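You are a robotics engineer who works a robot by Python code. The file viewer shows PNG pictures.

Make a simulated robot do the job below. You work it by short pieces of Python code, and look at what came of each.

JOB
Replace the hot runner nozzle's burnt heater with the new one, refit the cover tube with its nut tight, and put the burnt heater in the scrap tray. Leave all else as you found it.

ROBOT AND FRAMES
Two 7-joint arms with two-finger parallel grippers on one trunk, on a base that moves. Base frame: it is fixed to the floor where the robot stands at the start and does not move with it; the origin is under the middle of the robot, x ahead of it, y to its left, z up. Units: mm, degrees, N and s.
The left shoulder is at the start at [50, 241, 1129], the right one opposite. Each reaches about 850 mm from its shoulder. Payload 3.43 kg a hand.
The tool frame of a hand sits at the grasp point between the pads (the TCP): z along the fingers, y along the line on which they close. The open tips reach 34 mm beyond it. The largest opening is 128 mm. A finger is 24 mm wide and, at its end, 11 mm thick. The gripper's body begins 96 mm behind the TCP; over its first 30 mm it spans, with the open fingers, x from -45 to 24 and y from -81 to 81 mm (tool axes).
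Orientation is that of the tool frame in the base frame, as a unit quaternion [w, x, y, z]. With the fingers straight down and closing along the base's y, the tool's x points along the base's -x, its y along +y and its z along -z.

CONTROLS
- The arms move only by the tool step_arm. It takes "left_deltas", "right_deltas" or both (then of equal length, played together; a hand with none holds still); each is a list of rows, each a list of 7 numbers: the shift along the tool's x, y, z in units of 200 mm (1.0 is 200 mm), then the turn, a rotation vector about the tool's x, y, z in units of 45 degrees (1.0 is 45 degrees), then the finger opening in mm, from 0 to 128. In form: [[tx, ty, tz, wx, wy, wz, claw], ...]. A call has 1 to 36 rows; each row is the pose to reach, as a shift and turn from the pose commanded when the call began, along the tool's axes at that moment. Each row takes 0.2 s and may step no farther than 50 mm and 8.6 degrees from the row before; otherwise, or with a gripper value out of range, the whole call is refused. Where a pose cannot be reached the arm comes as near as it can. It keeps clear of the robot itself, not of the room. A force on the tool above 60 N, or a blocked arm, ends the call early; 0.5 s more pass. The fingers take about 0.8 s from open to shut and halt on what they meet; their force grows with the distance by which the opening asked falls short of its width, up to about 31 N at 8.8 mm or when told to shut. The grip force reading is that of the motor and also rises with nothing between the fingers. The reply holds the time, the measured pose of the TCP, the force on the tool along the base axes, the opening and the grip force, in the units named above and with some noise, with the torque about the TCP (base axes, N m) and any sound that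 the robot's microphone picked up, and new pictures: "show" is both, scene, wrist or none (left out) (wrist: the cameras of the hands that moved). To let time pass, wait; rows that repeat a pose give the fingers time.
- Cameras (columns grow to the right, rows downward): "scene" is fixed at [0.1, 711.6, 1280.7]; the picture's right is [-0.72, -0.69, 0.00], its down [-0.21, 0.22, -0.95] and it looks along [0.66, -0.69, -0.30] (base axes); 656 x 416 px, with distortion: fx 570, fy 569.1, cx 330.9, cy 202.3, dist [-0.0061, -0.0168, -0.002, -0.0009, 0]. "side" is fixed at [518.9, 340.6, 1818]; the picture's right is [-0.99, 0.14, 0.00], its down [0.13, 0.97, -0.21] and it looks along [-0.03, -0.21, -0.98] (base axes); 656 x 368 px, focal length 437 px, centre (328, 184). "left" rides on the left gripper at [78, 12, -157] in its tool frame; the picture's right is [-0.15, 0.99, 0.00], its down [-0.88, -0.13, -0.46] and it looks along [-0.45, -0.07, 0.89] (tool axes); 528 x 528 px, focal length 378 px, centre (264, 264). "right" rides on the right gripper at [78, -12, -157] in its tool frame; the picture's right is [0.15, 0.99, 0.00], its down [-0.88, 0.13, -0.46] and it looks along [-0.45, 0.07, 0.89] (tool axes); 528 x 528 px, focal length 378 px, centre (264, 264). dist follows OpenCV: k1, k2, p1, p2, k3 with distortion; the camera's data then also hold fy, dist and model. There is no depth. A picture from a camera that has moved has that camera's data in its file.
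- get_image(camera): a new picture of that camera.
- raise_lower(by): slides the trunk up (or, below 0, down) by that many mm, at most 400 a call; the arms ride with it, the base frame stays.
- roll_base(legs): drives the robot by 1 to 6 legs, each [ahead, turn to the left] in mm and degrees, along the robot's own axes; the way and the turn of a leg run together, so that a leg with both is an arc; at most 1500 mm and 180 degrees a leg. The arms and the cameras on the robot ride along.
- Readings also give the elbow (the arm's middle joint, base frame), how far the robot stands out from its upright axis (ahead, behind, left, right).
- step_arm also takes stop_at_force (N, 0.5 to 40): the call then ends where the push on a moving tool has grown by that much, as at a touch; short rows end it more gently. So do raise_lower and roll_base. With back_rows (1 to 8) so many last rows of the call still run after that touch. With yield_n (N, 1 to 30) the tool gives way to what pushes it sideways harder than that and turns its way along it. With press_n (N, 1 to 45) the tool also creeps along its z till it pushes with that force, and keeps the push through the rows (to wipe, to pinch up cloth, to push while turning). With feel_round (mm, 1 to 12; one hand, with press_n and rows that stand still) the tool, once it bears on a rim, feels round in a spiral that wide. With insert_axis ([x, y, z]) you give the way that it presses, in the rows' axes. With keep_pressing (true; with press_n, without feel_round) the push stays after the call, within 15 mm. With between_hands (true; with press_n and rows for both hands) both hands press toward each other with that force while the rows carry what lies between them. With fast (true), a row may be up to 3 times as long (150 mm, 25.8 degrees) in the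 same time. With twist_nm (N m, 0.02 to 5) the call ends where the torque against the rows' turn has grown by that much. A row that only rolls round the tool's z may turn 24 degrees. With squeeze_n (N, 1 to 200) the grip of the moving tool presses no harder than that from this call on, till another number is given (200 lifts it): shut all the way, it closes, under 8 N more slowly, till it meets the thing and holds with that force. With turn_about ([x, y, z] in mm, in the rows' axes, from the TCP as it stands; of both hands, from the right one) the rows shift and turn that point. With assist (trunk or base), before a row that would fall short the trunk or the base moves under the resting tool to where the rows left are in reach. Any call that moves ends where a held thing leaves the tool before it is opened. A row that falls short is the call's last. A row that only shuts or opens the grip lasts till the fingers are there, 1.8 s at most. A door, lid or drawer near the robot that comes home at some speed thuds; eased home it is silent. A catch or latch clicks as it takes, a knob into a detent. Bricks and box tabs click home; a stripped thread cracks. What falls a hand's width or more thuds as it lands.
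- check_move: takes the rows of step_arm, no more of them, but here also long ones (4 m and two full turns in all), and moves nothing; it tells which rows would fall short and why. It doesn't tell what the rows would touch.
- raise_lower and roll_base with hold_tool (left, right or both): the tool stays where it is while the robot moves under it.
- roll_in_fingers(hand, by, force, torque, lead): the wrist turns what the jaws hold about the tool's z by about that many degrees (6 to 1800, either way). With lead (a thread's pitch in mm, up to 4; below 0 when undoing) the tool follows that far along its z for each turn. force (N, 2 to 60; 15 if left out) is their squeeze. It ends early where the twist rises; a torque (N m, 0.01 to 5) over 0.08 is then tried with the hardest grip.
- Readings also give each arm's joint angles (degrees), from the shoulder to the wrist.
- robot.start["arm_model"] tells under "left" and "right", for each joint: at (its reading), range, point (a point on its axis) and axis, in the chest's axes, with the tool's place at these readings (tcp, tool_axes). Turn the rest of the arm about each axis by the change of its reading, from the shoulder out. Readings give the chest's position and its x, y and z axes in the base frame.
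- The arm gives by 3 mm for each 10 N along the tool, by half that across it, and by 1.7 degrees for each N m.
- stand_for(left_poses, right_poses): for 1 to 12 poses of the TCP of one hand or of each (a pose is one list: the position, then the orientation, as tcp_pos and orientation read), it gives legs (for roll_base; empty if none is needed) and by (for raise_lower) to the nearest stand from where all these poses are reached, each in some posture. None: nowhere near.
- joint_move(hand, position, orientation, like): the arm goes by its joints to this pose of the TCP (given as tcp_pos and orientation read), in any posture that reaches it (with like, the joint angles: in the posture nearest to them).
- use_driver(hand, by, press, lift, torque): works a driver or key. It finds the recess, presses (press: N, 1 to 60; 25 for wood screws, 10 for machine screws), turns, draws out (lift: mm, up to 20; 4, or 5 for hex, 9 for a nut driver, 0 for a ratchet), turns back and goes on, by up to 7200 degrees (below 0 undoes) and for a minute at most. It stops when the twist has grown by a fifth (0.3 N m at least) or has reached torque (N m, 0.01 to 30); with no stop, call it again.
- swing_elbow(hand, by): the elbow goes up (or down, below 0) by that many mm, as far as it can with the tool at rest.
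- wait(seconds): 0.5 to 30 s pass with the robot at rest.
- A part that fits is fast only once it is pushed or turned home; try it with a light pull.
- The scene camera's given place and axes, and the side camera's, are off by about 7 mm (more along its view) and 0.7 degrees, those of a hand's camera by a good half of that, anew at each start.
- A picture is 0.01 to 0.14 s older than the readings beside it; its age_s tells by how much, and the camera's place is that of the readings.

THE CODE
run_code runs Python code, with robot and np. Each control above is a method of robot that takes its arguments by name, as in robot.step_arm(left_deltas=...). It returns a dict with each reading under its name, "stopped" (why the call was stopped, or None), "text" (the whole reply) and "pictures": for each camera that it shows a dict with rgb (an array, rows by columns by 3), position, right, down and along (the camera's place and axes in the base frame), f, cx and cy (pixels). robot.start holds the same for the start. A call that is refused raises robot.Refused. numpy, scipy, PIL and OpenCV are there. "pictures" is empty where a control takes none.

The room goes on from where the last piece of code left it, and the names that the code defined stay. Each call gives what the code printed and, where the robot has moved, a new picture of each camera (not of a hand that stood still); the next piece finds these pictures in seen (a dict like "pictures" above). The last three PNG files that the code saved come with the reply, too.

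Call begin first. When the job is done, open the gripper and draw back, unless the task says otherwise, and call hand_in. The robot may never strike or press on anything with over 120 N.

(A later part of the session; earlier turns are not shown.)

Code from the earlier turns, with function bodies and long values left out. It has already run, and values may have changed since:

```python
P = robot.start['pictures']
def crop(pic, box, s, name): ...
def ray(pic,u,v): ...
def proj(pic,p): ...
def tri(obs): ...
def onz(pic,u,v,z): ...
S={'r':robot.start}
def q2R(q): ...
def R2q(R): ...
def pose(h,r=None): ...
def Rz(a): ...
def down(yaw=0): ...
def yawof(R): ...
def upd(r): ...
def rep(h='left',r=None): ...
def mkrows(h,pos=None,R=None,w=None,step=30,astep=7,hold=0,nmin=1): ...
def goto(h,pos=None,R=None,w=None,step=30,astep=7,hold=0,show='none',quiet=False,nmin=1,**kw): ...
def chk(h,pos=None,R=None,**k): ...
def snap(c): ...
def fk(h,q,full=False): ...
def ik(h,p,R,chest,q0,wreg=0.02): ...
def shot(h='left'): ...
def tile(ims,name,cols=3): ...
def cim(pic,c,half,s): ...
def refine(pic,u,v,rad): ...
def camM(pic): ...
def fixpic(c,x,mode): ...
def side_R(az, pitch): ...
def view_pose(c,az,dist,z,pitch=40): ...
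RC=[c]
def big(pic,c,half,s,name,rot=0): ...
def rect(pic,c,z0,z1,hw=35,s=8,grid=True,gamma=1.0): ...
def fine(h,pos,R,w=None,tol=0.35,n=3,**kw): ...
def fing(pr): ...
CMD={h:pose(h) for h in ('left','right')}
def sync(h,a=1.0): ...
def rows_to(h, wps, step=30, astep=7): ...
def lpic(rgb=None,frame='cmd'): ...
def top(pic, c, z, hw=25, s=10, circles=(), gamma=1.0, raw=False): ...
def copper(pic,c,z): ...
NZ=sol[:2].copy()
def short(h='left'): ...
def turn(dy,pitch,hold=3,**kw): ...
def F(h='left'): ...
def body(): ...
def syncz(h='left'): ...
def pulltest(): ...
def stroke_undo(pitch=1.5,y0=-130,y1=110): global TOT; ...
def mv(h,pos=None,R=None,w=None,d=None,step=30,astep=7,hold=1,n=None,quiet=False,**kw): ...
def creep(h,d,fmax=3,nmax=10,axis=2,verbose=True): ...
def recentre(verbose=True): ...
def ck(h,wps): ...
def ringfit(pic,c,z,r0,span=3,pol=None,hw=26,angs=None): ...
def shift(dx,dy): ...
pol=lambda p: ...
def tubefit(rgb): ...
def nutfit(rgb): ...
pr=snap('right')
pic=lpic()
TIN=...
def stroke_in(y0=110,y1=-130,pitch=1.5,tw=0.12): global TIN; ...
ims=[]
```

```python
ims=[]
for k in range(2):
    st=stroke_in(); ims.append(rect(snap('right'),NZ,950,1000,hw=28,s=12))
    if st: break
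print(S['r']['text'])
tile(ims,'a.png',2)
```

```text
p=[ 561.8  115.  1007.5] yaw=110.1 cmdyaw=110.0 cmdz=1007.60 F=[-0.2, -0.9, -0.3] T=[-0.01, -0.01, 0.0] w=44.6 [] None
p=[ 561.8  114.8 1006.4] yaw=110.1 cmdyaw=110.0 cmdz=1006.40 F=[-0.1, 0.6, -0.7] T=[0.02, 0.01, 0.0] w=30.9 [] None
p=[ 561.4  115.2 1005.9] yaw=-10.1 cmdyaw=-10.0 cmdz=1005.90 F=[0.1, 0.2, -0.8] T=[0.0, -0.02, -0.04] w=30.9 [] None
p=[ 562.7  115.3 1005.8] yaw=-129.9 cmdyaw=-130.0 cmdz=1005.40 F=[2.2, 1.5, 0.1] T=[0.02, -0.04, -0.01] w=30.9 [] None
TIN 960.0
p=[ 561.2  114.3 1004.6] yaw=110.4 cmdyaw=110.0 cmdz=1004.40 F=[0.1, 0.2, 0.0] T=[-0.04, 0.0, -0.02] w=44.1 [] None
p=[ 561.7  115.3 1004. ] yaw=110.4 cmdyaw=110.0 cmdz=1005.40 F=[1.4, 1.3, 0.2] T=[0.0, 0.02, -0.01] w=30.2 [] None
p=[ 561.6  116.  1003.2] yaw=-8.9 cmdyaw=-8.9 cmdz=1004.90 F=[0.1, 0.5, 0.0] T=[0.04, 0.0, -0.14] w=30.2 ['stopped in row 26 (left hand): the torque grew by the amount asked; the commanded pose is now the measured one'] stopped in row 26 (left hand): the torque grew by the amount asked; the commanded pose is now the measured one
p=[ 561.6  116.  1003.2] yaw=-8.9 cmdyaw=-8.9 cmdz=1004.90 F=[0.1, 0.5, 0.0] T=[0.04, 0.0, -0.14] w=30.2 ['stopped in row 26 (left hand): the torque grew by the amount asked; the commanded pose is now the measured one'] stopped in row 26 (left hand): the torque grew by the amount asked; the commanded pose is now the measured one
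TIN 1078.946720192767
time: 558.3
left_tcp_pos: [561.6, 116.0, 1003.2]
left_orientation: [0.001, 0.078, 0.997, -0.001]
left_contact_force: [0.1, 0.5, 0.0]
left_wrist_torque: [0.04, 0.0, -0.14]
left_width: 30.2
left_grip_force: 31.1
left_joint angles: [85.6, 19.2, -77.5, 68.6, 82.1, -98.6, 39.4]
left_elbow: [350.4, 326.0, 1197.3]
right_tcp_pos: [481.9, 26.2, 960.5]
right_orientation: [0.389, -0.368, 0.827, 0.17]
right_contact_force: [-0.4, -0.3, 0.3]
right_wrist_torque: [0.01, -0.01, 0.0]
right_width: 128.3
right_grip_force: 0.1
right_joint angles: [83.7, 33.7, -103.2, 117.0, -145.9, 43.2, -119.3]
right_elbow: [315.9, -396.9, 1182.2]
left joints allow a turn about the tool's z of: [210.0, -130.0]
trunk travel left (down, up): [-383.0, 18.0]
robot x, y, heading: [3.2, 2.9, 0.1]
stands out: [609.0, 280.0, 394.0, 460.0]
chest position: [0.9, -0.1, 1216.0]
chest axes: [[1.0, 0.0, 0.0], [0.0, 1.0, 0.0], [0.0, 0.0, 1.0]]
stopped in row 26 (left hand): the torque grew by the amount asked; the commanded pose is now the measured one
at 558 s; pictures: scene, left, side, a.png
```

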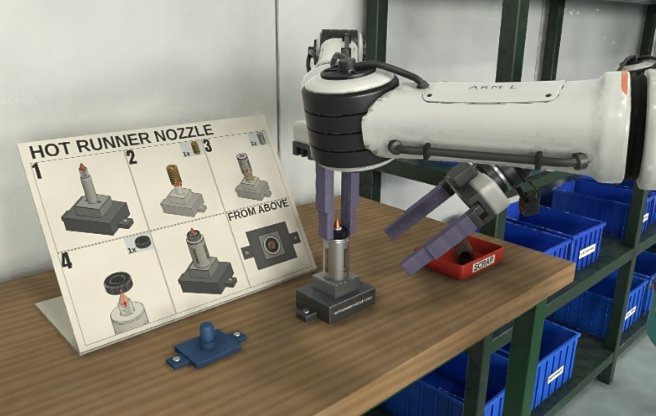

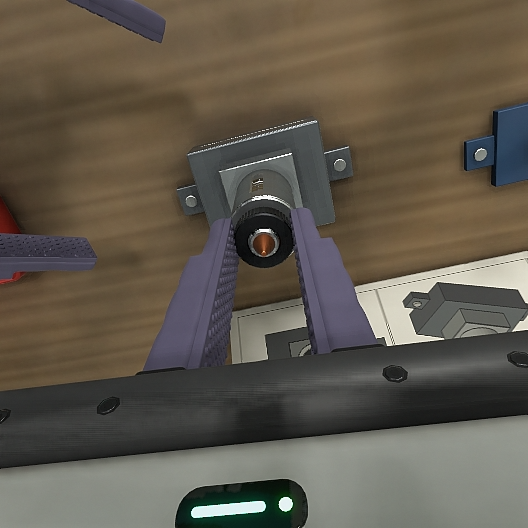

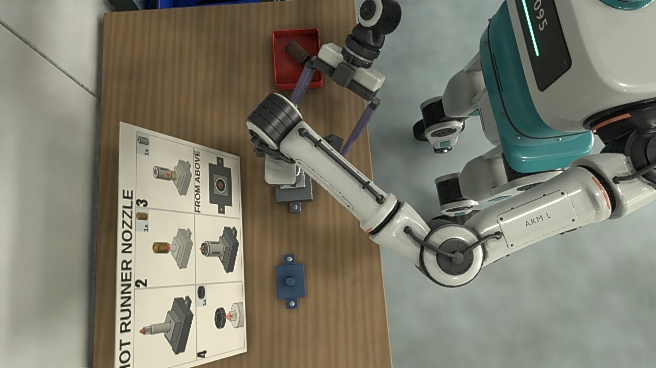

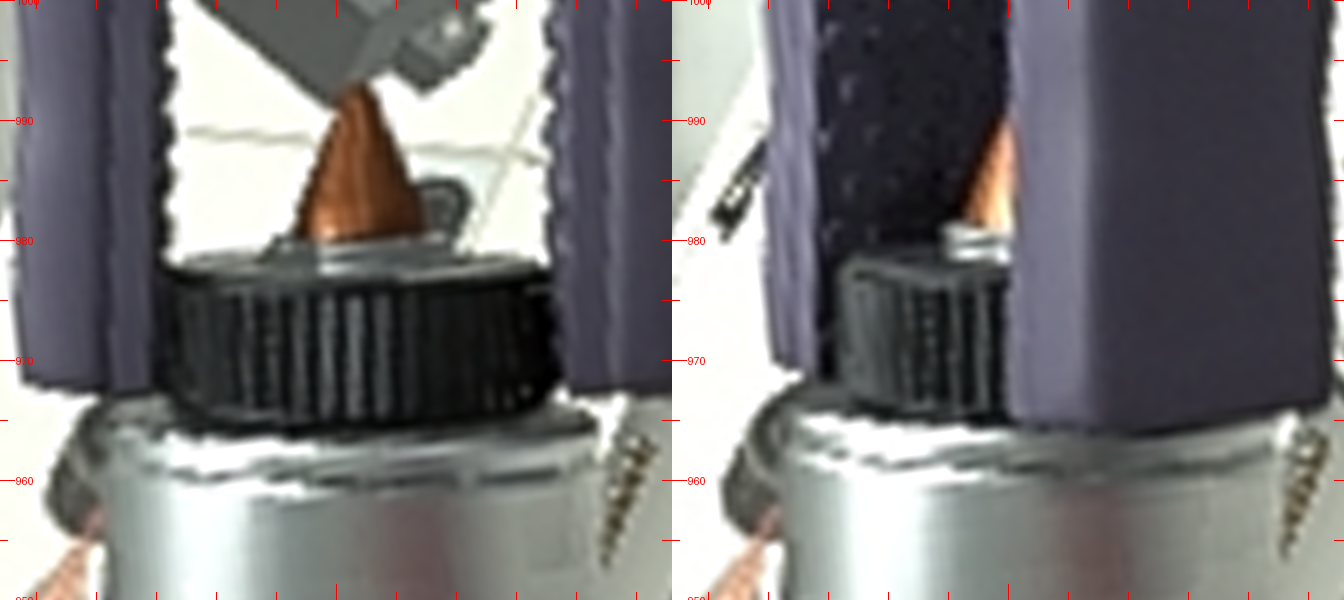

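```python
p,R=CMD['left']
for k in range(14):
    mv('left',R=down(yawof(CMD['left'][1])-1.0),hold=3,quiet=True); short()
    if S['r']['left_wrist_torque'][2]>0.35: break
```

```text
p=[ 561.6  116.  1003.2] yaw=-9.3 cmdyaw=-9.9 cmdz=1004.90 F=[-0.4, -0.1, -0.3] T=[-0.1, -0.02, 0.09] w=30.2 [] None
p=[ 561.6  116.  1003.2] yaw=-10.4 cmdyaw=-10.9 cmdz=1004.90 F=[0.1, -0.6, 0.9] T=[0.04, -0.03, 0.11] w=30.2 [] None
p=[ 561.6  116.1 1003.2] yaw=-11.4 cmdyaw=-11.9 cmdz=1004.90 F=[0.5, -0.1, -0.1] T=[-0.01, 0.02, 0.12] w=30.2 [] None
p=[ 561.6  116.1 1003.2] yaw=-12.3 cmdyaw=-12.9 cmdz=1004.90 F=[-0.8, 0.1, -0.7] T=[-0.01, 0.03, 0.14] w=30.2 [] None
p=[ 561.6  116.1 1003.2] yaw=-13.4 cmdyaw=-13.9 cmdz=1004.90 F=[-0.4, 1.1, -0.1] T=[-0.05, -0.02, 0.16] w=30.2 [] None
p=[ 561.6  116.1 1003.2] yaw=-14.6 cmdyaw=-14.9 cmdz=1004.90 F=[-3.0, 1.7, 0.3] T=[-0.04, -0.02, 0.14] w=30.2 [] None
p=[ 561.6  116.1 1003.2] yaw=-15.5 cmdyaw=-15.9 cmdz=1004.90 F=[0.5, 0.7, 0.9] T=[-0.04, 0.02, 0.16] w=30.2 [] None
p=[ 561.7  116.1 1003.2] yaw=-16.3 cmdyaw=-16.9 cmdz=1004.90 F=[-0.4, -0.8, -0.3] T=[0.09, -0.02, 0.12] w=30.2 [] None
p=[ 561.7  116.1 1003.2] yaw=-17.1 cmdyaw=-17.9 cmdz=1004.90 F=[0.1, -0.7, 0.0] T=[-0.11, -0.03, 0.22] w=30.2 [] None
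p=[ 561.7  116.1 1003.2] yaw=-18.5 cmdyaw=-18.9 cmdz=1004.90 F=[-1.8, 1.8, -0.6] T=[-0.02, 0.0, 0.17] w=30.2 [] None
p=[ 561.7  116.1 1003.2] yaw=-19.2 cmdyaw=-19.9 cmdz=1004.90 F=[-0.9, -0.4, -0.3] T=[0.03, -0.02, 0.17] w=30.2 [] None
p=[ 561.7  116.1 1003.2] yaw=-20.5 cmdyaw=-20.9 cmdz=1004.90 F=[-0.6, 1.4, 0.1] T=[-0.01, -0.03, 0.19] w=30.2 [] None
p=[ 561.7  116.1 1003.2] yaw=-21.1 cmdyaw=-21.9 cmdz=1004.90 F=[-0.3, 0.0, 1.0] T=[-0.05, 0.0, 0.16] w=30.2 [] None
p=[ 561.7  116.1 1003.2] yaw=-22.3 cmdyaw=-22.9 cmdz=1004.90 F=[0.3, 0.1, -0.1] T=[0.05, -0.01, 0.2] w=30.2 [] None
at 571 s; pictures: scene, left, side
```

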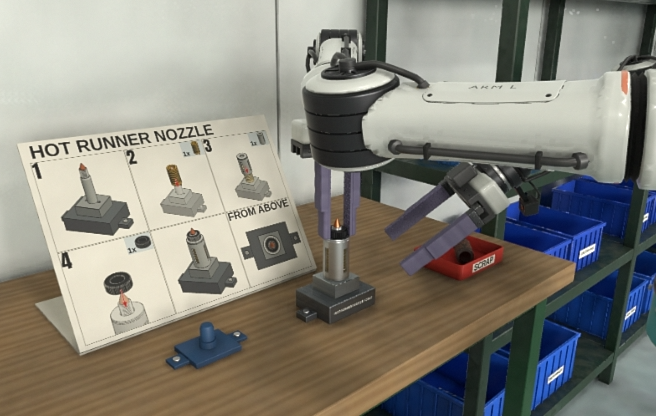

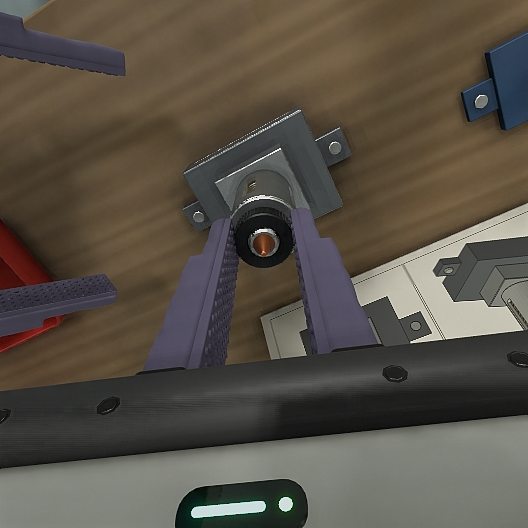

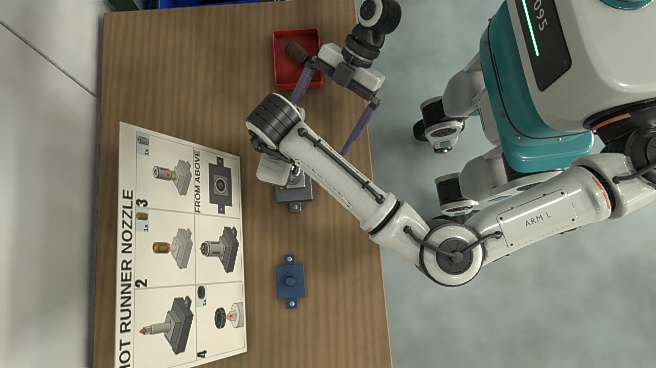

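```python
mv('left',w=50,hold=3)
syncz(); mv('left',d=[0,0,60],step=10,hold=2)
pr=snap('right'); pic=lpic()
tile([rect(pr,NZ,885,1000,hw=28,s=9),rect(RC[0]['pic'],NZ,885,1000,hw=28,s=9),cim(pic,(264,190),70,4)],'a.png',3)
```

```text
p=[ 561.7  116.1 1003.2] yaw=-22.7 cmdyaw=-22.9 cmdz=1004.90 F=[0.0, 0.0, -1.5] T=[-0.04, -0.04, -0.03] w=50.2 [] None
p=[ 561.1  114.9 1064.6] yaw=-22.7 cmdyaw=-22.9 cmdz=1063.20 F=[-0.1, 0.3, 0.1] T=[0.0, -0.01, 0.01] w=50.2 [] None
at 574 s; pictures: scene, left, side, a.png
```

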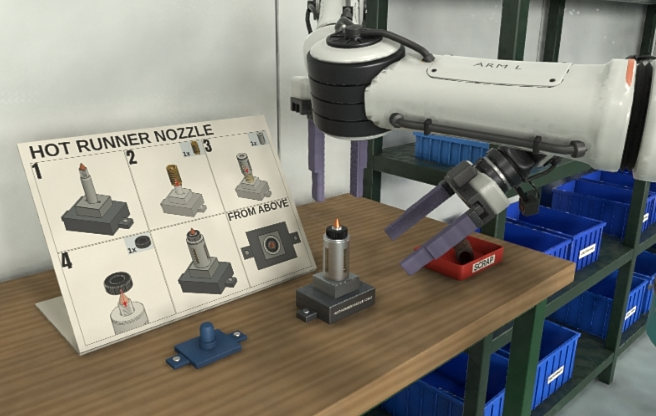

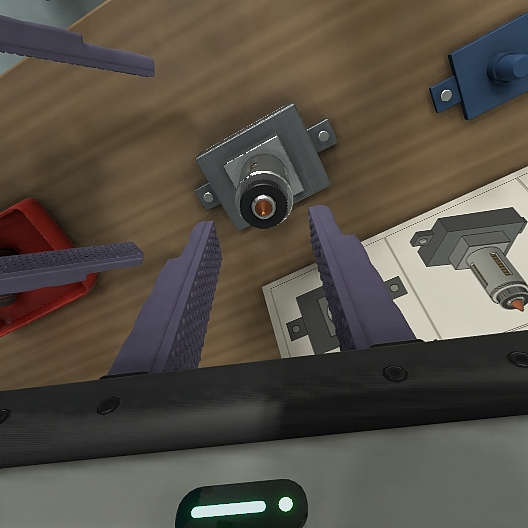

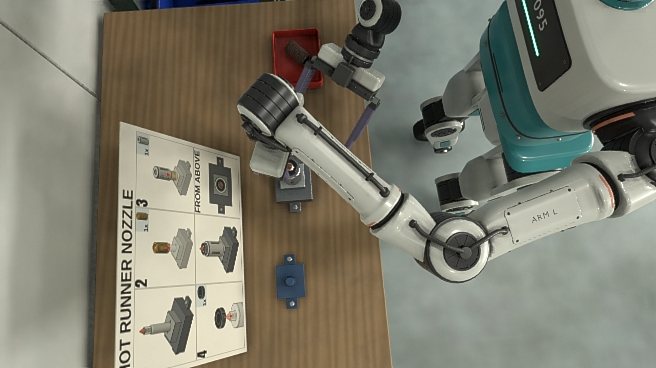

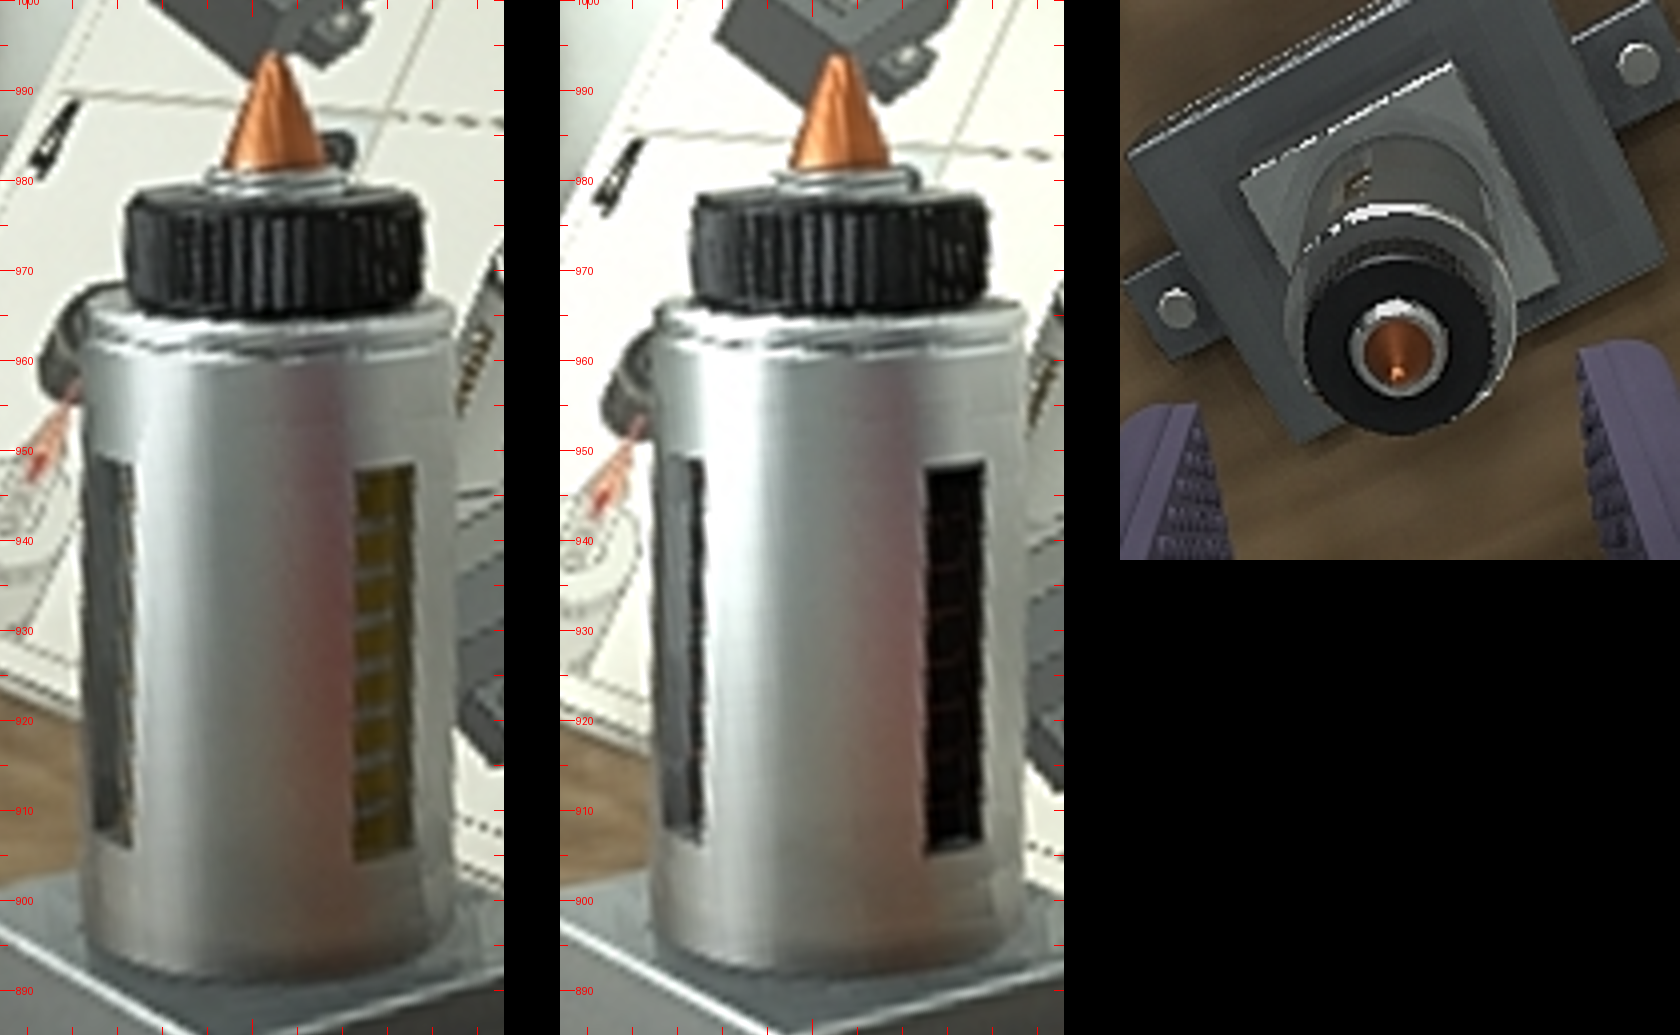

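```python
sync('right')
mv('right',d=[-40,-60,50],quiet=True)
mv('right',[380,-260,1200],down(0),step=25,astep=5)
mv('left',d=[0,0,50],quiet=True)
mv('left',[440,270,1170],down(0),w=128,step=20)
upd(robot.wait(seconds=2))
ps=snap('scene'); pd=snap('side'); pr=snap('right')
tile([cim(P['scene'],(270,260),(260,150),1.6),cim(ps,(270,260),(260,150),1.6),cim(pr,(310,245),(110,65),3.7),cim(pd,(260,184),(170,184),1.3)],'a.png',2)
```

```text
p=[ 381.4 -261.8 1202.2] yaw=-0.2 cmdyaw=0.0 cmdz=1200.00 F=[0.7, -1.5, 0.2] T=[0.0, 0.01, 0.0] w=128.3 [] None
p=[ 437.7  268.8 1170.4] yaw=0.0 cmdyaw=0.0 cmdz=1170.00 F=[-0.7, -0.6, 0.1] T=[-0.02, -0.01, 0.0] w=128.2 [] None
at 584 s; pictures: scene, right, left, side, a.png
```

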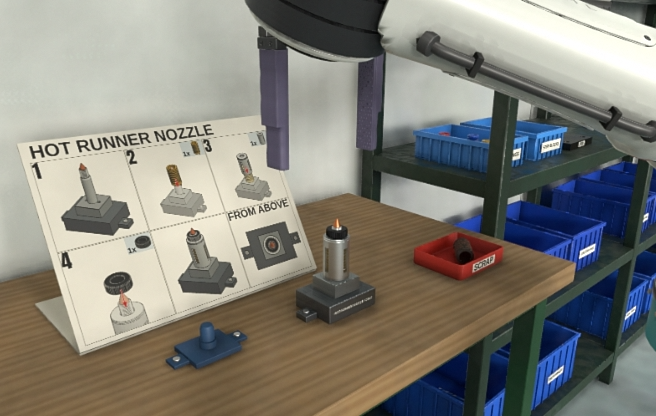

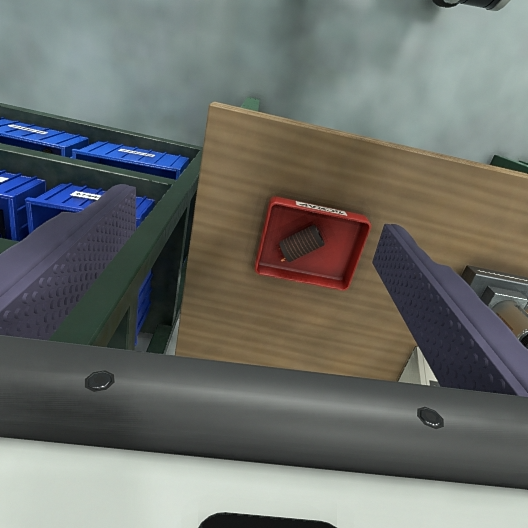

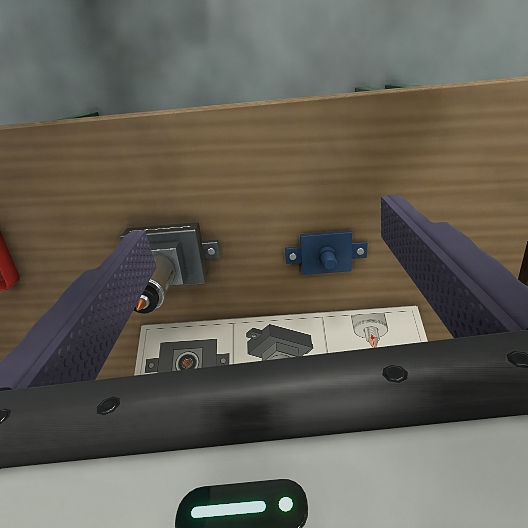

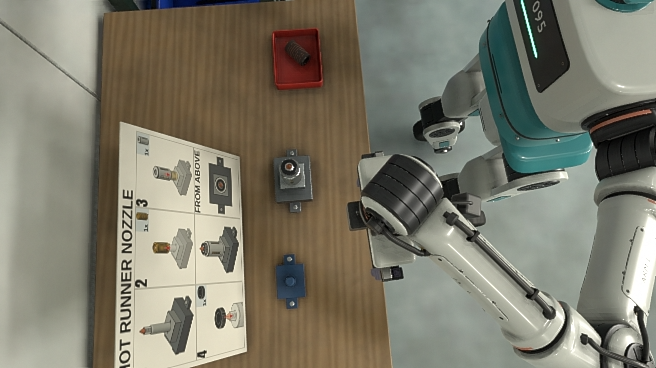

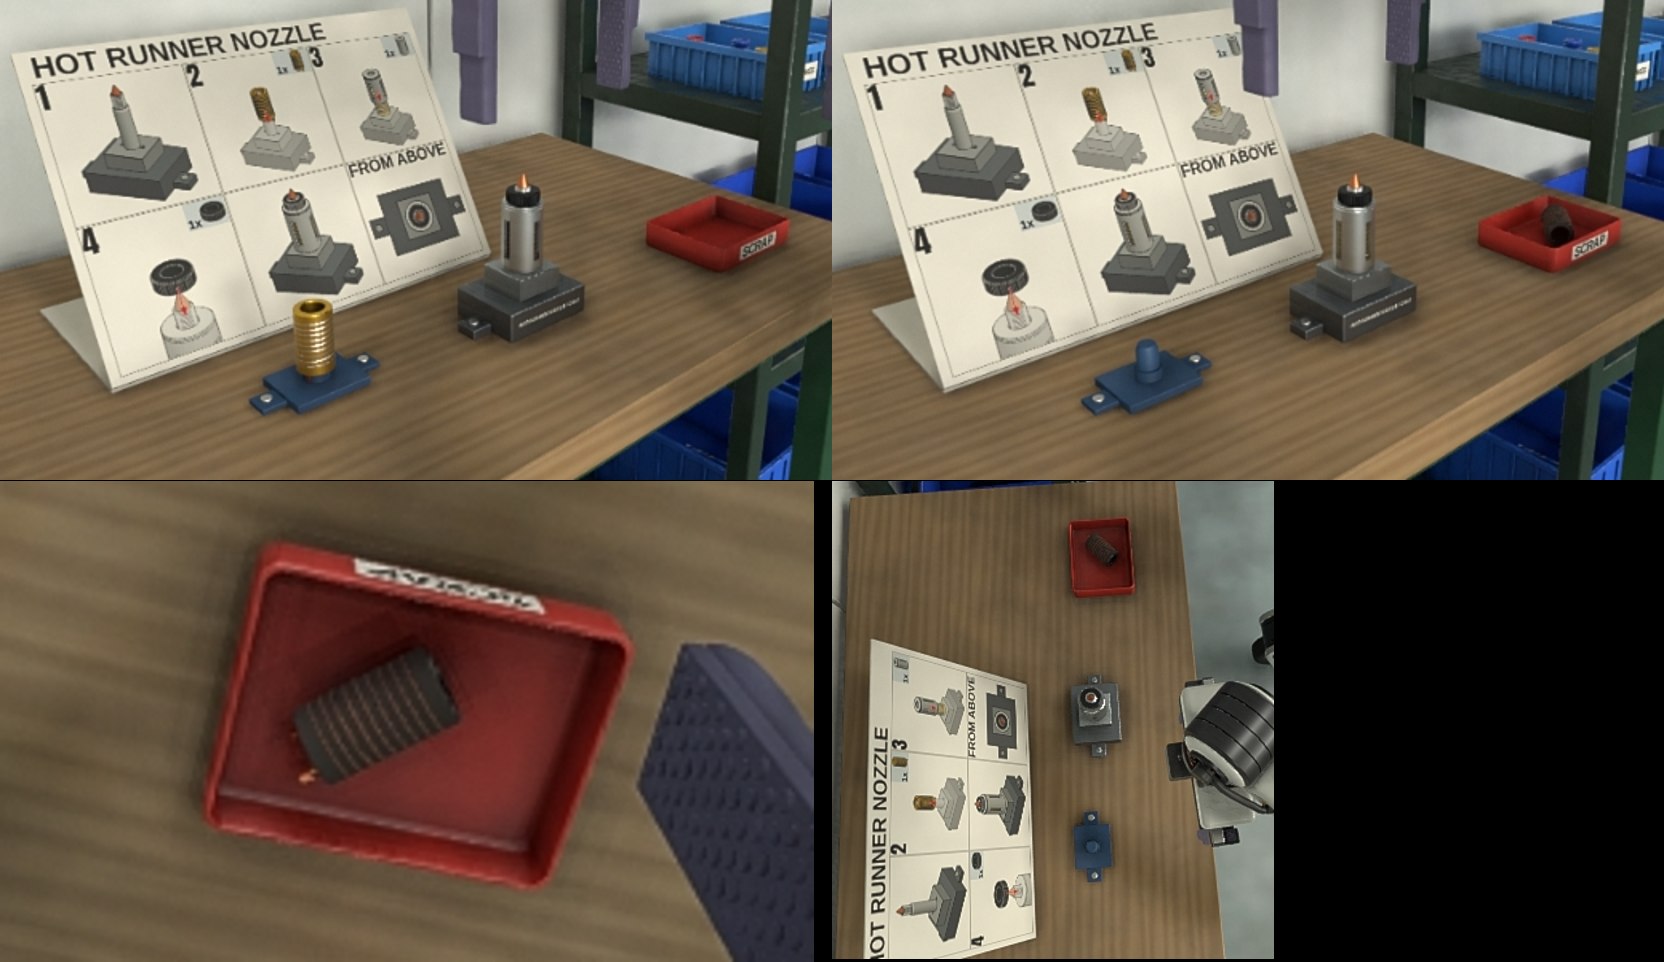

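Request:
hand_in()

```text
Handed in.
```

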